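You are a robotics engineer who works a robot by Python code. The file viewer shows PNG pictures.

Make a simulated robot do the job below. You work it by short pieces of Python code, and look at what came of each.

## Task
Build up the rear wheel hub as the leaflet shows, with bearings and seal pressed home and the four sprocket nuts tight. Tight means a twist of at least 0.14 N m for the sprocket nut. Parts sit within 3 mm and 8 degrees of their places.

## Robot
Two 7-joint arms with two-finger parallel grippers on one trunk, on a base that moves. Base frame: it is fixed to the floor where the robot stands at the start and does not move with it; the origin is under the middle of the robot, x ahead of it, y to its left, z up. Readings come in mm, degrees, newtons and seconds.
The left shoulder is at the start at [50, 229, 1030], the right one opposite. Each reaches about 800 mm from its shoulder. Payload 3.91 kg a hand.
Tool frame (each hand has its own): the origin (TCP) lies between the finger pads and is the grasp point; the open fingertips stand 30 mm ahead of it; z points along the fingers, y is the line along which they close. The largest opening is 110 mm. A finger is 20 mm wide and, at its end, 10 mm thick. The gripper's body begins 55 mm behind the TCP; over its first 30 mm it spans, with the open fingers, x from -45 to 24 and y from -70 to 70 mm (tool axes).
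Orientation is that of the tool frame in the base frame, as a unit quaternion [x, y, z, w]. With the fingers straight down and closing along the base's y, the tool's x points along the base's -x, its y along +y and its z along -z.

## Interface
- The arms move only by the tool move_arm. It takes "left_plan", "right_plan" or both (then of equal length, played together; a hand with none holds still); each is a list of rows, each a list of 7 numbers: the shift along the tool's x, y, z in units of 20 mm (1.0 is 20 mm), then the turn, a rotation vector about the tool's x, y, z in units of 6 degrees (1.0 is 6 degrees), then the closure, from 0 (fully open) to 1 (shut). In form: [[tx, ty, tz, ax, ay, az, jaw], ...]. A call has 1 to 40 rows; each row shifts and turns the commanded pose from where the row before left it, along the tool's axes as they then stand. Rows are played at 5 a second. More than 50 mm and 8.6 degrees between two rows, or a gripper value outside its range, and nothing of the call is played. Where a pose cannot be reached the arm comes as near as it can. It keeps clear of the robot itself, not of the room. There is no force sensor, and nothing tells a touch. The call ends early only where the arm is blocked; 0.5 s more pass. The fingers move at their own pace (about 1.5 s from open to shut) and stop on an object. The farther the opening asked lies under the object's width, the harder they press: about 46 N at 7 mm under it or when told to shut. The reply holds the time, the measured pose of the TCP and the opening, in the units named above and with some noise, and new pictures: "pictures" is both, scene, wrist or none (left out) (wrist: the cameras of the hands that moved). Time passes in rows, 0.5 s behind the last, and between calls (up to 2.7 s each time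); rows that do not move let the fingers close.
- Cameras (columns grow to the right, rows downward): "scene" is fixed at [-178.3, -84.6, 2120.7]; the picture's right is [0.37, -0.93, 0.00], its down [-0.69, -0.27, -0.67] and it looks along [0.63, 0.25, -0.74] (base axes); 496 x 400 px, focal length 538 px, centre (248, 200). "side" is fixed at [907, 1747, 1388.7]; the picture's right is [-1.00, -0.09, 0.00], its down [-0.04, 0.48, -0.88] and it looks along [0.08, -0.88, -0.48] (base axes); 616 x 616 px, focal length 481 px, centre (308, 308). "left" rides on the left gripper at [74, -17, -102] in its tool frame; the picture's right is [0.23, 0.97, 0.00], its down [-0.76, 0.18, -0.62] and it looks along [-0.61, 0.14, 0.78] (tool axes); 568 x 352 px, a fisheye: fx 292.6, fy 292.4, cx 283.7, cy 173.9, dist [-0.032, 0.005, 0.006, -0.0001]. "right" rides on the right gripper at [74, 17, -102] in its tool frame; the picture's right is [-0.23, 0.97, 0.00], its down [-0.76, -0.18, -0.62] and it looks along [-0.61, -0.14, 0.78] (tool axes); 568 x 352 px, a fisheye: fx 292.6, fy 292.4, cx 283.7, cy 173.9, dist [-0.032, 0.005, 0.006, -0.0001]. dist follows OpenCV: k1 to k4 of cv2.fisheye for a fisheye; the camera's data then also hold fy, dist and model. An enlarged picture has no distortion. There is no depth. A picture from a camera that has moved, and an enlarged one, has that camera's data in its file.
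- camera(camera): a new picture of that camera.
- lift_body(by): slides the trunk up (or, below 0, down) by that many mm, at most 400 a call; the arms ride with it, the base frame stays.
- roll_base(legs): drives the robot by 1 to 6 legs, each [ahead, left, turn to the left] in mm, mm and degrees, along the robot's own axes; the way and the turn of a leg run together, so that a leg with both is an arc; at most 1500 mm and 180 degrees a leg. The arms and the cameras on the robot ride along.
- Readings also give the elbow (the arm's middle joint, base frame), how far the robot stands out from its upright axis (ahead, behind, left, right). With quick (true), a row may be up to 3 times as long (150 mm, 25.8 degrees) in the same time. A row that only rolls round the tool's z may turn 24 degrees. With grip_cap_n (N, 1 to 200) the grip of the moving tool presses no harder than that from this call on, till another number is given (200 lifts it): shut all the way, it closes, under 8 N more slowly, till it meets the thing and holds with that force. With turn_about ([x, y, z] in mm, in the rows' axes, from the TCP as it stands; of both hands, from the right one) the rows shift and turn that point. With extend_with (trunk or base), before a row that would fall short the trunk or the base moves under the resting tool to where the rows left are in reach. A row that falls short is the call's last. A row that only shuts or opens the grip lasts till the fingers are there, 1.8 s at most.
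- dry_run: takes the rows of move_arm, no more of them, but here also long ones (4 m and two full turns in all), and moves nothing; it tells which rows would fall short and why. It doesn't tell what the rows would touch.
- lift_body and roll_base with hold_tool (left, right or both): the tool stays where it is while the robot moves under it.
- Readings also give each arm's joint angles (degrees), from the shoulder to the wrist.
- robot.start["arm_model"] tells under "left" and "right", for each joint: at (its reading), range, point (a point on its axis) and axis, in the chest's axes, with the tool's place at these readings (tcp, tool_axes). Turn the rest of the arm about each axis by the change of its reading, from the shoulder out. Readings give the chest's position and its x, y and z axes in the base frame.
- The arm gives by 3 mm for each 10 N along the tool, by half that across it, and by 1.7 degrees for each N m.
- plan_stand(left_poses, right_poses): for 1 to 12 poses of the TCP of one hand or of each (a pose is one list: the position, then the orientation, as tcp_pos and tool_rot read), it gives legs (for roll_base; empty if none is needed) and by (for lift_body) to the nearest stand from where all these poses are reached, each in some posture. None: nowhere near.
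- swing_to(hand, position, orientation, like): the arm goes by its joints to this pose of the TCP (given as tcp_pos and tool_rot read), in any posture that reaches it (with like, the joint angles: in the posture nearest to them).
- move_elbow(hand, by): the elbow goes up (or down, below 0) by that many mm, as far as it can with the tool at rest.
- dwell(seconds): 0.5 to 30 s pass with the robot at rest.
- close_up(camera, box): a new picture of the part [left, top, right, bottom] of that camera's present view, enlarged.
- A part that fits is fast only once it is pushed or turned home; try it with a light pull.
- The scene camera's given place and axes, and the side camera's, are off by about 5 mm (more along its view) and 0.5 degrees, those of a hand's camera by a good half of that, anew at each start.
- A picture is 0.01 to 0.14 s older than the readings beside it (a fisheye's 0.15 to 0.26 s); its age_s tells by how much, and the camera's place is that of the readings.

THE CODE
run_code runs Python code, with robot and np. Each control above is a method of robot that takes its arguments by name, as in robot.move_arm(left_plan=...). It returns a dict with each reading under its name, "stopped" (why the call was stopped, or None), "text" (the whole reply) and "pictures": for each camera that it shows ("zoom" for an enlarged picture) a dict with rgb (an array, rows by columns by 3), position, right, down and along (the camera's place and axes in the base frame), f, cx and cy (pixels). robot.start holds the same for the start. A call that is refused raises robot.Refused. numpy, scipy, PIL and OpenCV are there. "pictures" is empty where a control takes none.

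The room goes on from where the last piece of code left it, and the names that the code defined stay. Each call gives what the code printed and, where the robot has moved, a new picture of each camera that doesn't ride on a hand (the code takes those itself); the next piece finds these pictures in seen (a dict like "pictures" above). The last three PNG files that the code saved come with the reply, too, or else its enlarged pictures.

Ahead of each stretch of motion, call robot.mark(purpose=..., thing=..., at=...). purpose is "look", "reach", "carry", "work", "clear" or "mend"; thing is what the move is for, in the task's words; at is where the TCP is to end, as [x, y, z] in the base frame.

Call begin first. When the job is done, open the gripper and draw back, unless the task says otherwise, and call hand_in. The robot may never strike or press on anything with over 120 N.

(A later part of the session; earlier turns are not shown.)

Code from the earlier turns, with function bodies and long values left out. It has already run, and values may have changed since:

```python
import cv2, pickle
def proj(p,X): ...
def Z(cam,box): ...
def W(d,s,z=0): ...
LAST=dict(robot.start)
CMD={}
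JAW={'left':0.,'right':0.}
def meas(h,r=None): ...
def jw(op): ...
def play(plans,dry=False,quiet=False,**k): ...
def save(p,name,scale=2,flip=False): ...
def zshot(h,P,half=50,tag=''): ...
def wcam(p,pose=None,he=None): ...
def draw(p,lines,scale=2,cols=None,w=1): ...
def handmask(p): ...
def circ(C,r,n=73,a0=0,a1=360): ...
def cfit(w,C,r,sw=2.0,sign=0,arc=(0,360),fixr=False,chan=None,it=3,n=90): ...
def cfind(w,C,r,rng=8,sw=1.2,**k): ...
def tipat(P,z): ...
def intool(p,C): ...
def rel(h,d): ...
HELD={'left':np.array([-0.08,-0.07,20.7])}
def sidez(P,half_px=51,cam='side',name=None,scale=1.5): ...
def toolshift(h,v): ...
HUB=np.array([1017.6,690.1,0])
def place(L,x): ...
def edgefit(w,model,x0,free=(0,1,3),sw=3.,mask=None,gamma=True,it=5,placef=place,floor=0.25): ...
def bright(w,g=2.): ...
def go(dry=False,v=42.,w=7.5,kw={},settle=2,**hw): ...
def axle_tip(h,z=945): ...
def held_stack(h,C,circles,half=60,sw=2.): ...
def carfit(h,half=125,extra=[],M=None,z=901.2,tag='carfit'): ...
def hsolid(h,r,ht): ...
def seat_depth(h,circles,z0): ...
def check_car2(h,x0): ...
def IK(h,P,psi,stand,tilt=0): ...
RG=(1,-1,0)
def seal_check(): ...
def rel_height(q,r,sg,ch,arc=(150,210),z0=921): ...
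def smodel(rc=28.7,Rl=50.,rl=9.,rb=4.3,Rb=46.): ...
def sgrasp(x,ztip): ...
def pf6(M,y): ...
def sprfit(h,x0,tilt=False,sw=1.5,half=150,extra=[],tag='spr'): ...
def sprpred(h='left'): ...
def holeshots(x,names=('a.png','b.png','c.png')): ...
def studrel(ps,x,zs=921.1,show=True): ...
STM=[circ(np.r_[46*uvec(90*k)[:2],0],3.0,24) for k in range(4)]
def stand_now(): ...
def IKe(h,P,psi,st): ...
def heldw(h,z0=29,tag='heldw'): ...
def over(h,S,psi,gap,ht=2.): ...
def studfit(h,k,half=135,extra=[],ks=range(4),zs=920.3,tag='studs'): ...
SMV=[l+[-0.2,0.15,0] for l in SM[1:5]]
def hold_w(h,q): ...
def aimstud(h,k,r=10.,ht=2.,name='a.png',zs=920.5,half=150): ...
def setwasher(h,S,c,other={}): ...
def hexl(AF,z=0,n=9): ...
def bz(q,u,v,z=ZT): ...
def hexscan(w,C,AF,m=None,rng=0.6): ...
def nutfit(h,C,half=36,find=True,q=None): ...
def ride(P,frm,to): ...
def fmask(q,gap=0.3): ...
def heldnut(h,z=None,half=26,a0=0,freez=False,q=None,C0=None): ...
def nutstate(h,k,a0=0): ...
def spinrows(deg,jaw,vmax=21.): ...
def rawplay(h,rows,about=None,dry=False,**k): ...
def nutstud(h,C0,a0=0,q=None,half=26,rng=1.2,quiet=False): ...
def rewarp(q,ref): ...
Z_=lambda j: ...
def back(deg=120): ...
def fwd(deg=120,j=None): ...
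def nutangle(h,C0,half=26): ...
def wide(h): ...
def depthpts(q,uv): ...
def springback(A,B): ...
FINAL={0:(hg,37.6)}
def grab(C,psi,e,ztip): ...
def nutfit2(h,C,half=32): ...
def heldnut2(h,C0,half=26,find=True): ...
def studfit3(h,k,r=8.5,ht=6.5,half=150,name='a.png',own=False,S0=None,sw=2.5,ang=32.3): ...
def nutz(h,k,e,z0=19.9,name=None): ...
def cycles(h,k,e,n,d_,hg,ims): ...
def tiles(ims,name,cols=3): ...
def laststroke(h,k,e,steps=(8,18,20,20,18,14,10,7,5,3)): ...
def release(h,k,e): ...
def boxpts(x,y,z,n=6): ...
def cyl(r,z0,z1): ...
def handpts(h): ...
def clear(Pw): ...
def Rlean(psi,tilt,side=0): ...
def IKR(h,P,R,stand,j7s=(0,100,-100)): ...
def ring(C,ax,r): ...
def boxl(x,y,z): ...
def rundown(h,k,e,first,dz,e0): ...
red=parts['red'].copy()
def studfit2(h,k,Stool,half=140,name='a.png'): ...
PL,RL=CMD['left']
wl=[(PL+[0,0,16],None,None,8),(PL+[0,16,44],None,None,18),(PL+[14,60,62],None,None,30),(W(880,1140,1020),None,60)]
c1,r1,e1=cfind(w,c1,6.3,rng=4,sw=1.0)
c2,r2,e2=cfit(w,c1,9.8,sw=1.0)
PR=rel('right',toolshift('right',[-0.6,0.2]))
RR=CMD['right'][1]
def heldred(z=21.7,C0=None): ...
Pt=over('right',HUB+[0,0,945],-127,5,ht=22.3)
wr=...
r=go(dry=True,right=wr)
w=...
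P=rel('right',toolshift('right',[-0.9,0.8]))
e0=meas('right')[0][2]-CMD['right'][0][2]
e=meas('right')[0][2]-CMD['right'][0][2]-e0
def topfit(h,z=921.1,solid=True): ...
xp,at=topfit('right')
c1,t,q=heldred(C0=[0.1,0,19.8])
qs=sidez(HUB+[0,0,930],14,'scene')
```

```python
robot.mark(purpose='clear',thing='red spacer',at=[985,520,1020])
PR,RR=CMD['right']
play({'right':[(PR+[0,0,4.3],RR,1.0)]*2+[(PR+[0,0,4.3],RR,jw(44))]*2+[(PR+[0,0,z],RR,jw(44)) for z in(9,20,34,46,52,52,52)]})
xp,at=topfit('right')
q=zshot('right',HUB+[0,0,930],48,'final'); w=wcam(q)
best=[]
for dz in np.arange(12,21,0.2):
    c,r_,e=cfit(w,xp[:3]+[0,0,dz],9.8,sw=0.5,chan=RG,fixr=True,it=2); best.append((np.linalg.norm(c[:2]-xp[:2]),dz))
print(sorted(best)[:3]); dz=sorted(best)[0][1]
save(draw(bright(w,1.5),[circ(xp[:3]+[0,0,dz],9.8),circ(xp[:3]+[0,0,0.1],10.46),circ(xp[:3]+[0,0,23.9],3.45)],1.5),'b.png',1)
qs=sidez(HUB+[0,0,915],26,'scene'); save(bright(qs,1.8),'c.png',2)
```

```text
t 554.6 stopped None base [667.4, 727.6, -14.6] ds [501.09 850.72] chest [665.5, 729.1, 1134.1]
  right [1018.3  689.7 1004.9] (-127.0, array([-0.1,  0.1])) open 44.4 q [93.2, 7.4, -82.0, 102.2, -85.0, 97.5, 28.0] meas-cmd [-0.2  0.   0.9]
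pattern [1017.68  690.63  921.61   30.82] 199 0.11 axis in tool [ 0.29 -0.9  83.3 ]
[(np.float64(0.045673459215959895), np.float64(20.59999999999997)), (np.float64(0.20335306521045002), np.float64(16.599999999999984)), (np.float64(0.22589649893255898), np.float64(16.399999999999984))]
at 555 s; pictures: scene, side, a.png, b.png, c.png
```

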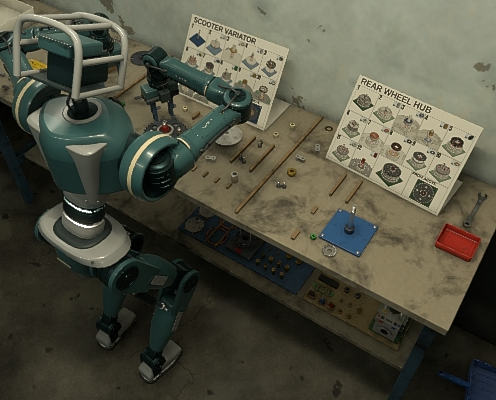

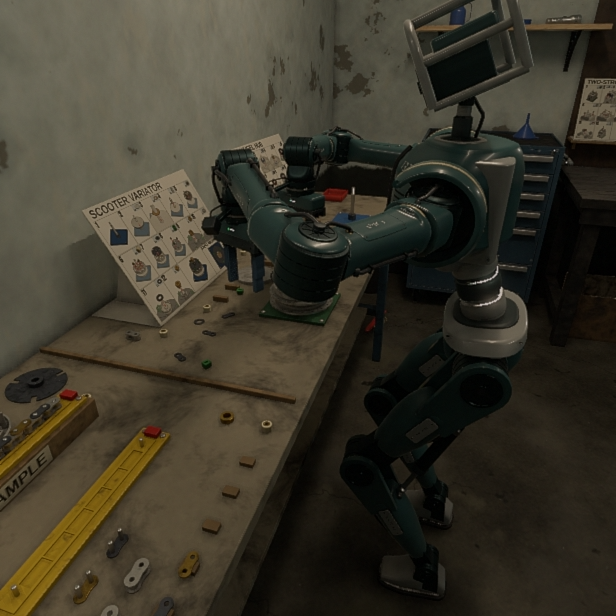

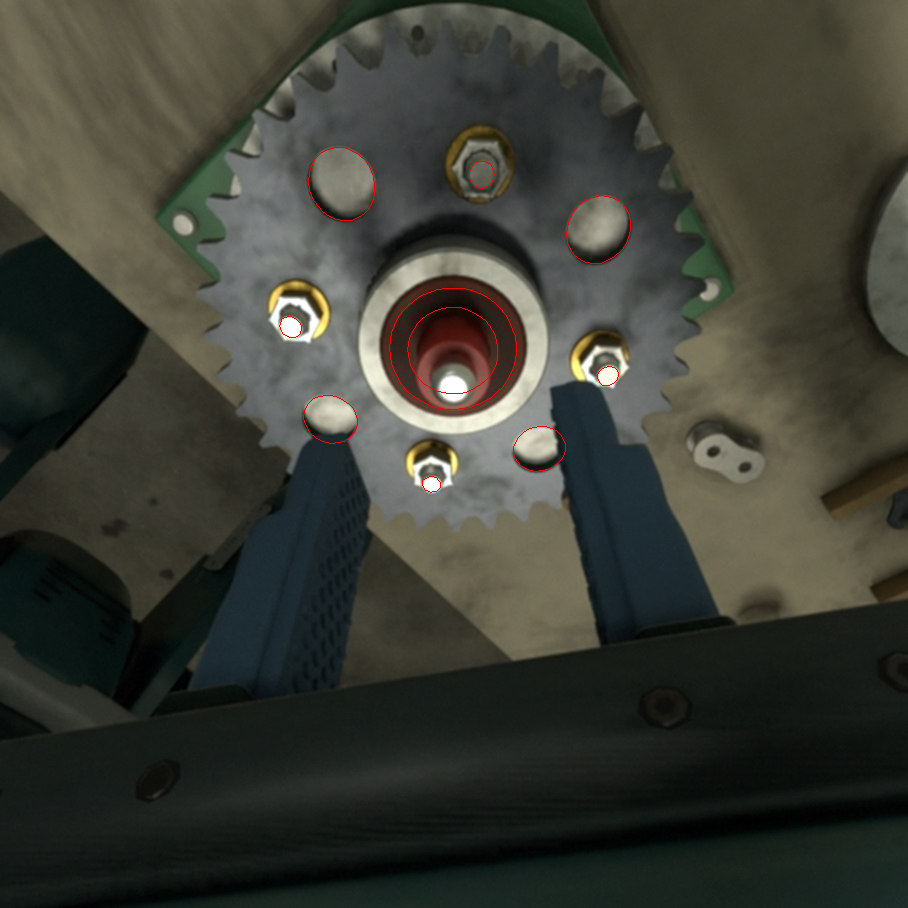

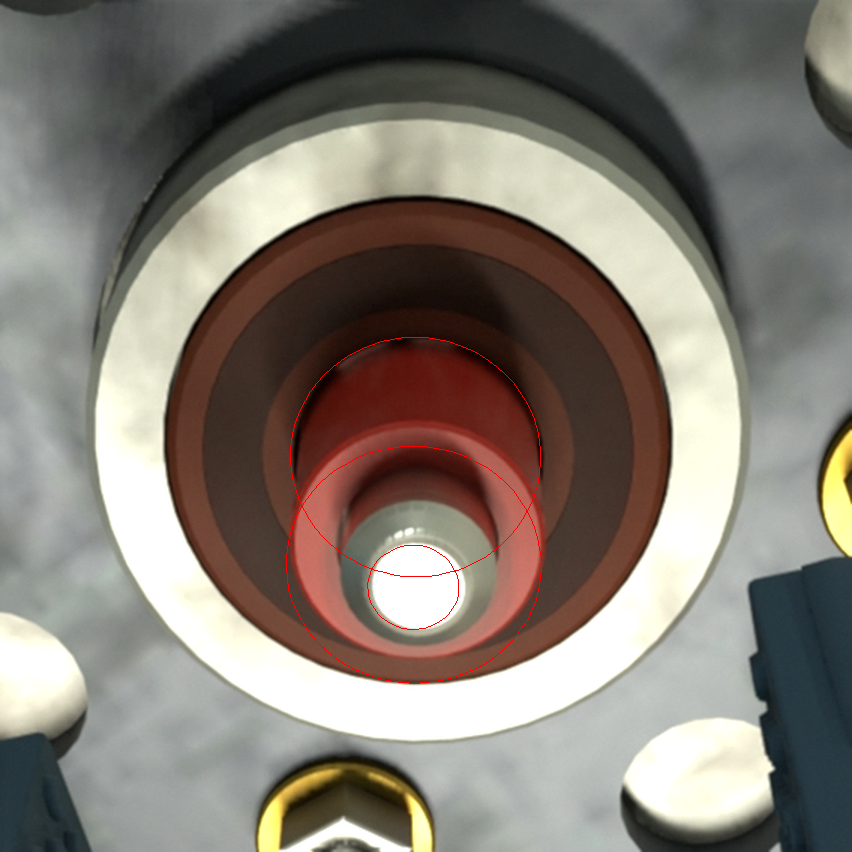

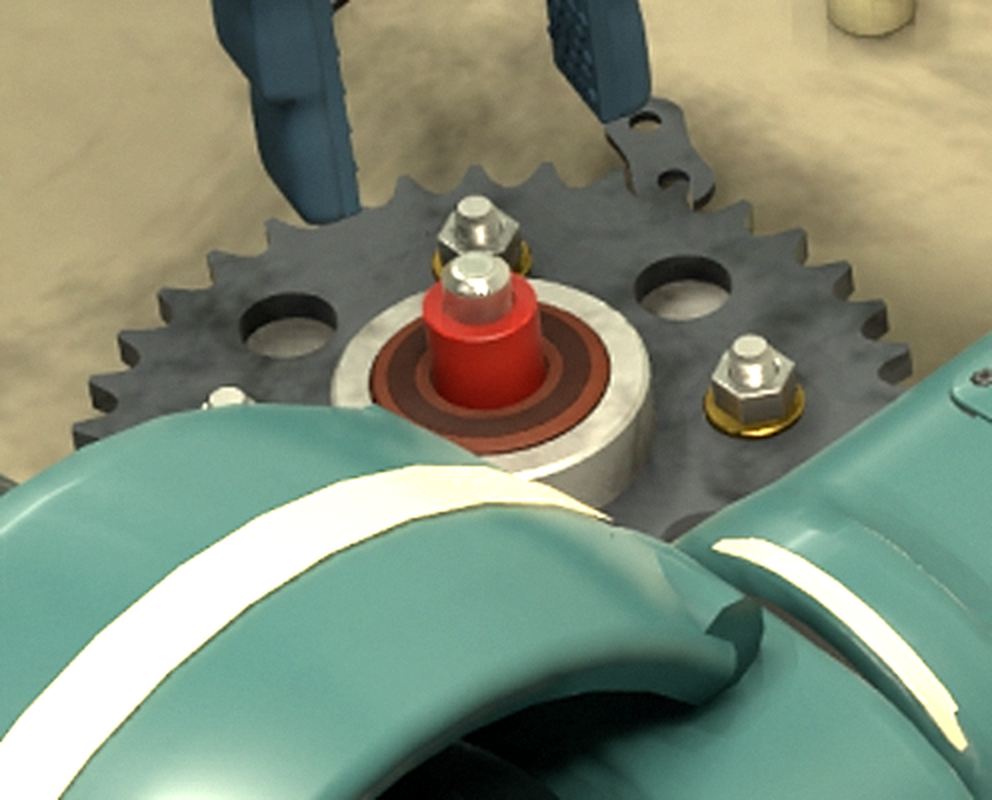

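```python
go(settle=1,right=[(CMD['right'][0]+[-6,-40,10],None,70),(W(860,600,1020),None,None)])
T=[]
a=Z('scene',[378,150,412,177.4]); b=sidez(HUB+[0,0,900],22,'scene')
save(np.hstack([draw(bright(a,1.3),[],1.6),draw(bright(b,1.6),[],1.6)]),'a.png',1)
now_=robot.camera(camera='scene')['pictures']['scene']; s0=robot.start['pictures']['scene']
save(np.hstack([s0['rgb'],now_['rgb']]),'b.png',1.9)
now2=robot.camera(camera='side')['pictures']['side']; s1=robot.start['pictures']['side']
save(np.hstack([bright(s1,1.5)['rgb'],bright(now2,1.5)['rgb']]),'c.png',1.5)
print(FINAL,LAST['left_opening'],LAST['right_opening'])
```

```text
t 556.8 stopped None base [667.4, 727.6, -14.6] ds [501.09 850.72] chest [665.7, 729.3, 1134.1]
  right [ 965.2  408.8 1022.8] (-126.9, array([-0.2,  0.1])) open 70.4 q [89.5, 60.2, -73.4, 122.3, -81.4, 103.7, -4.2] meas-cmd [-0.97  1.22  2.8 ]
{0: (np.float64(5.6183636407681545), 37.6), 2: (np.float64(5.61201210538666), np.float64(13.458908084257985), np.float64(0.5004348933634392)), 3: (np.float64(5.848167085381371), np.float64(14.727467052615182), np.float64(0.5014443726613744)), 1: (np.float64(5.710353059637018), np.float64(12.679574732419638), np.float64(0.5163466883794178))} 59.6 70.4
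at 557 s; pictures: scene, side, a.png, b.png, c.png
```

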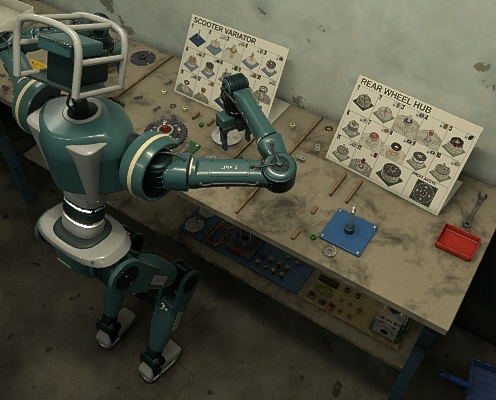

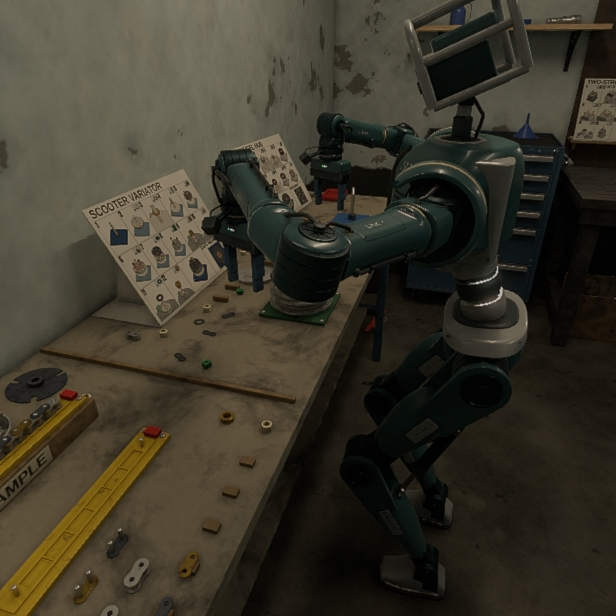

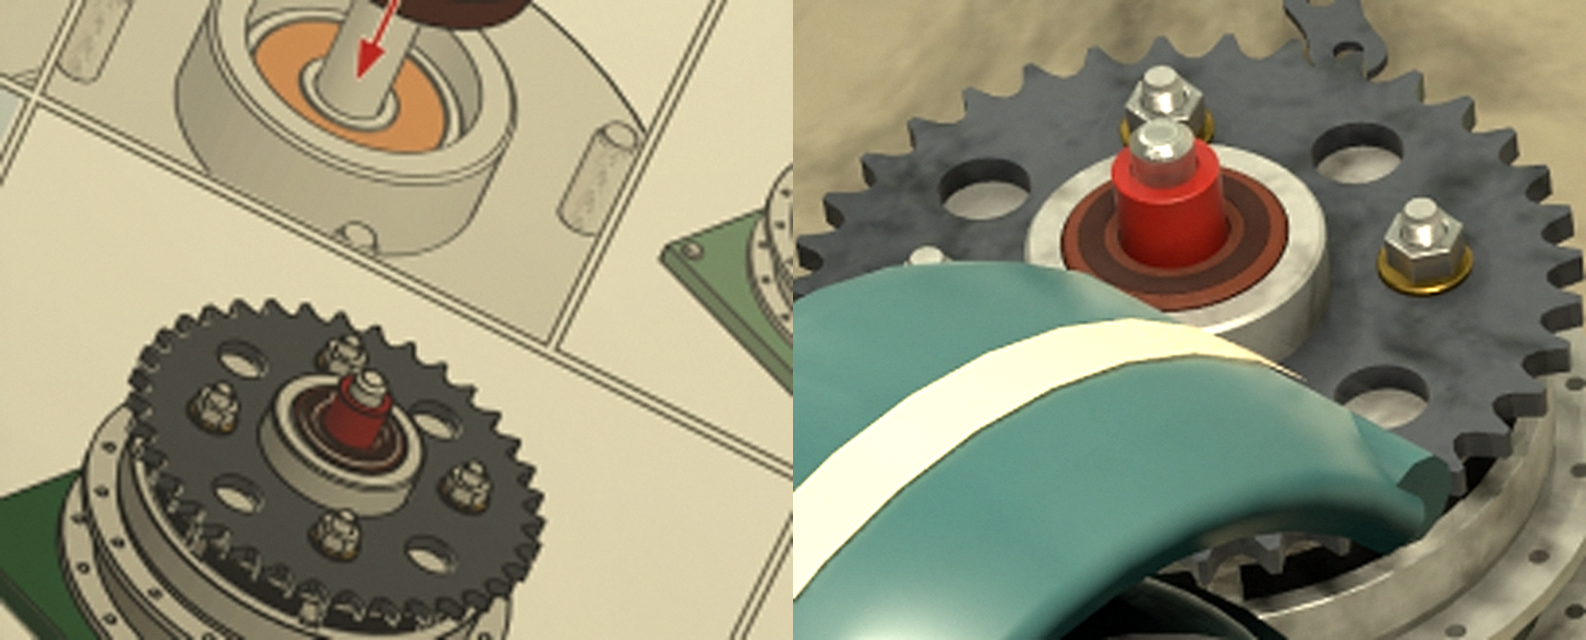

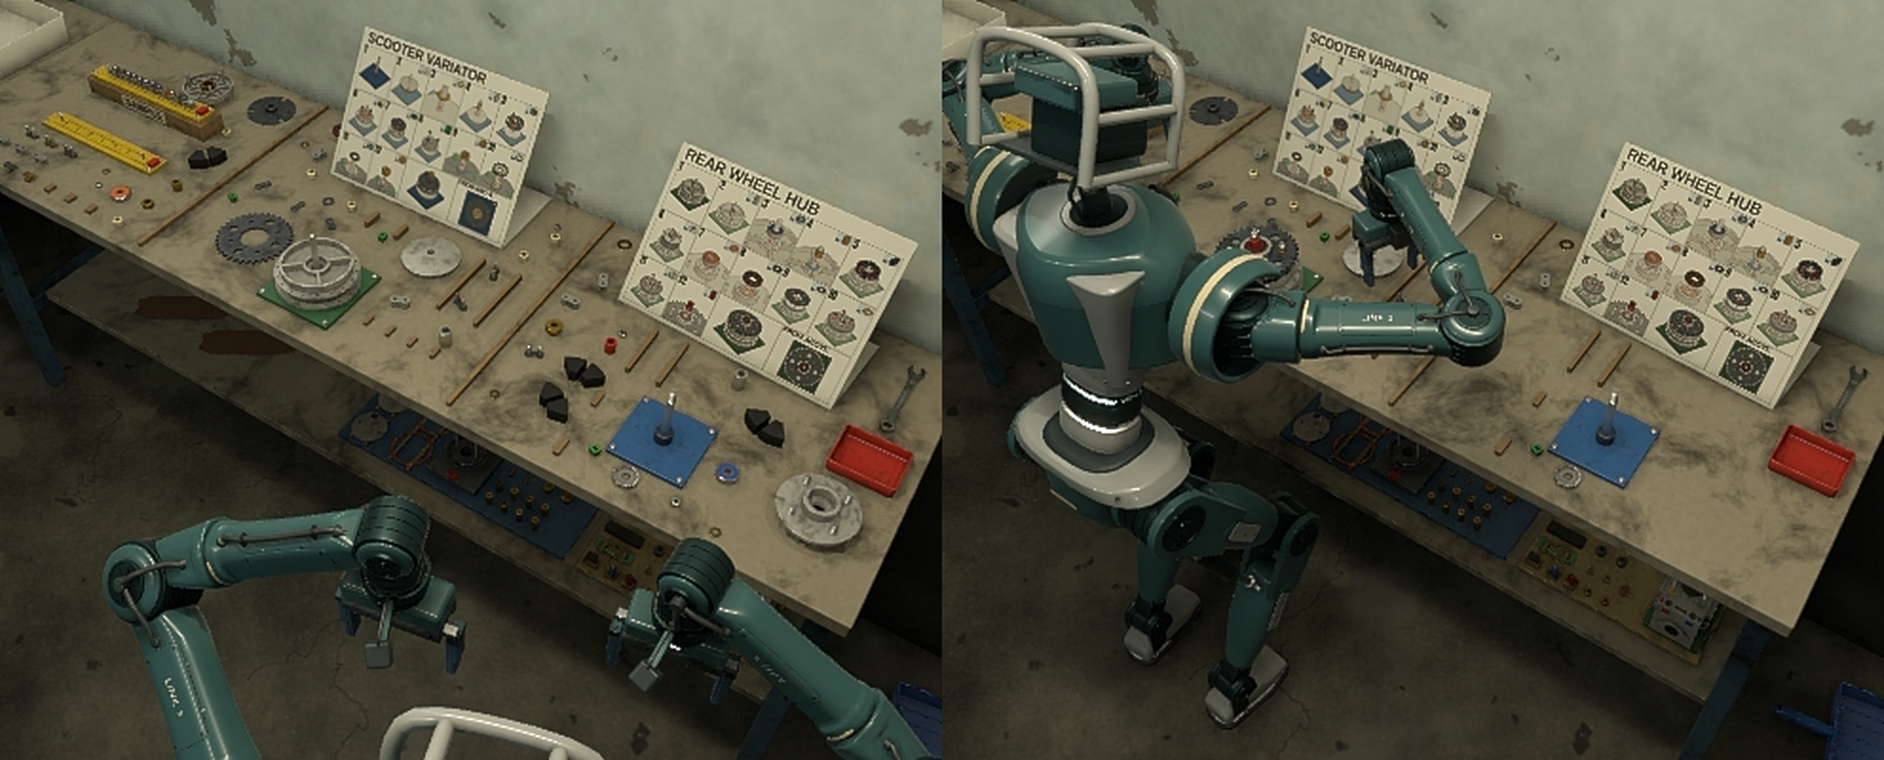

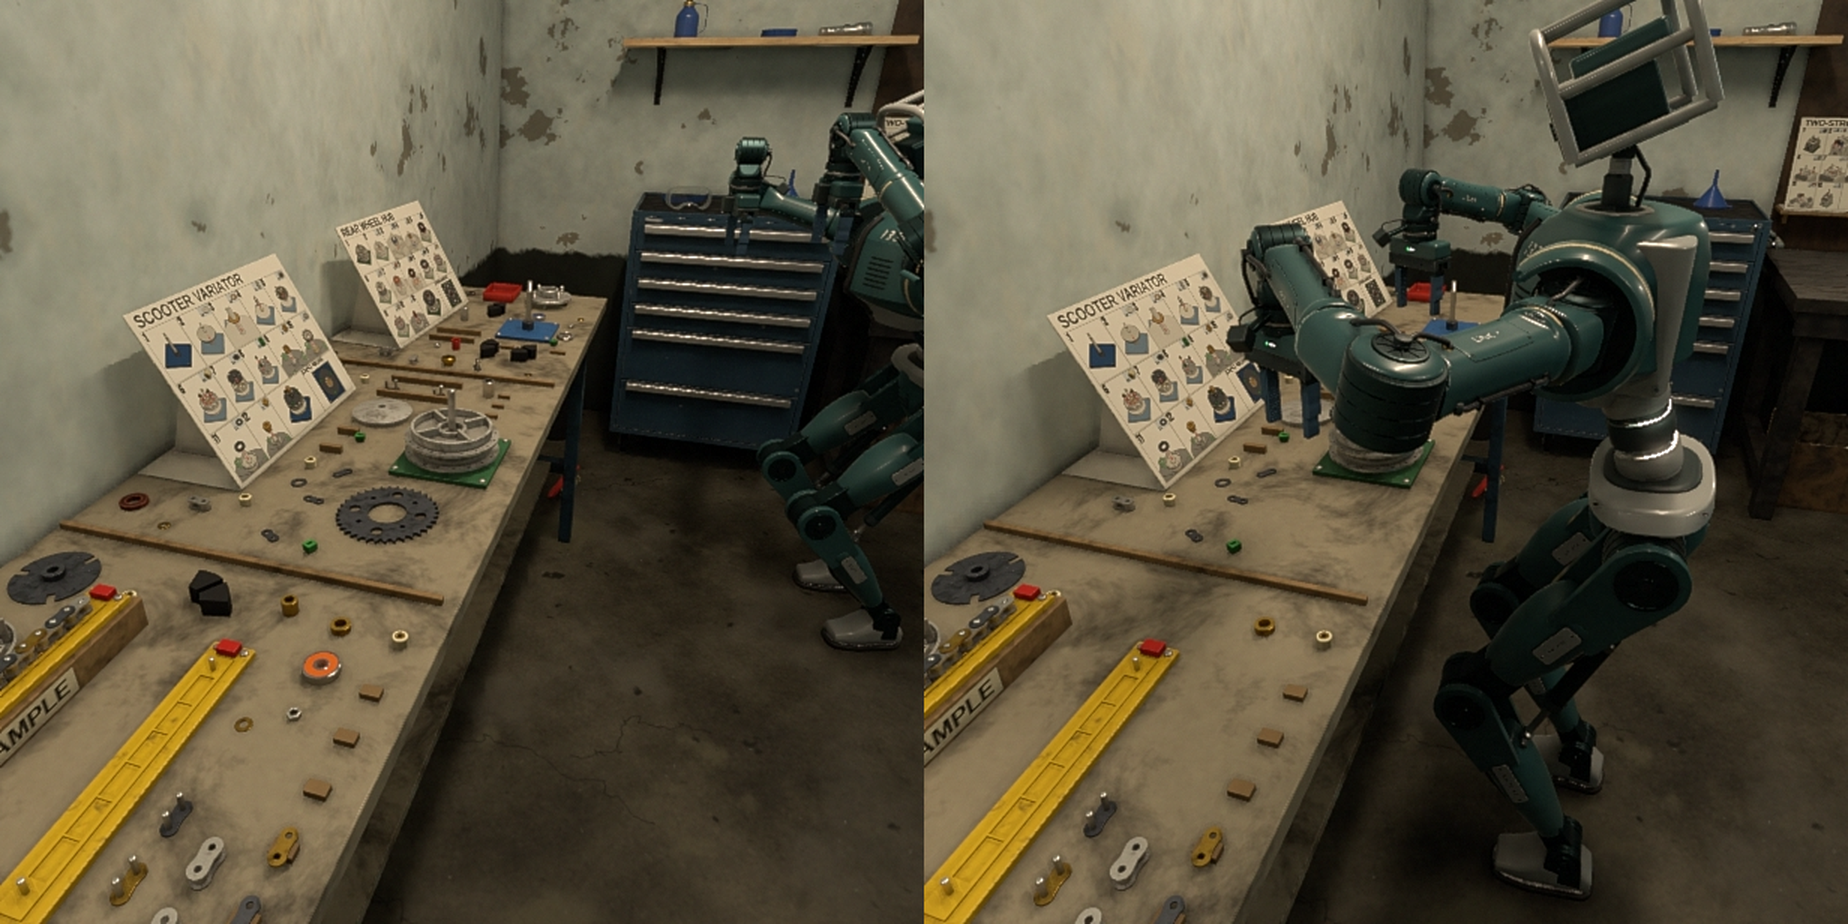

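Request:
hand_in()

```text
Handed in.
```

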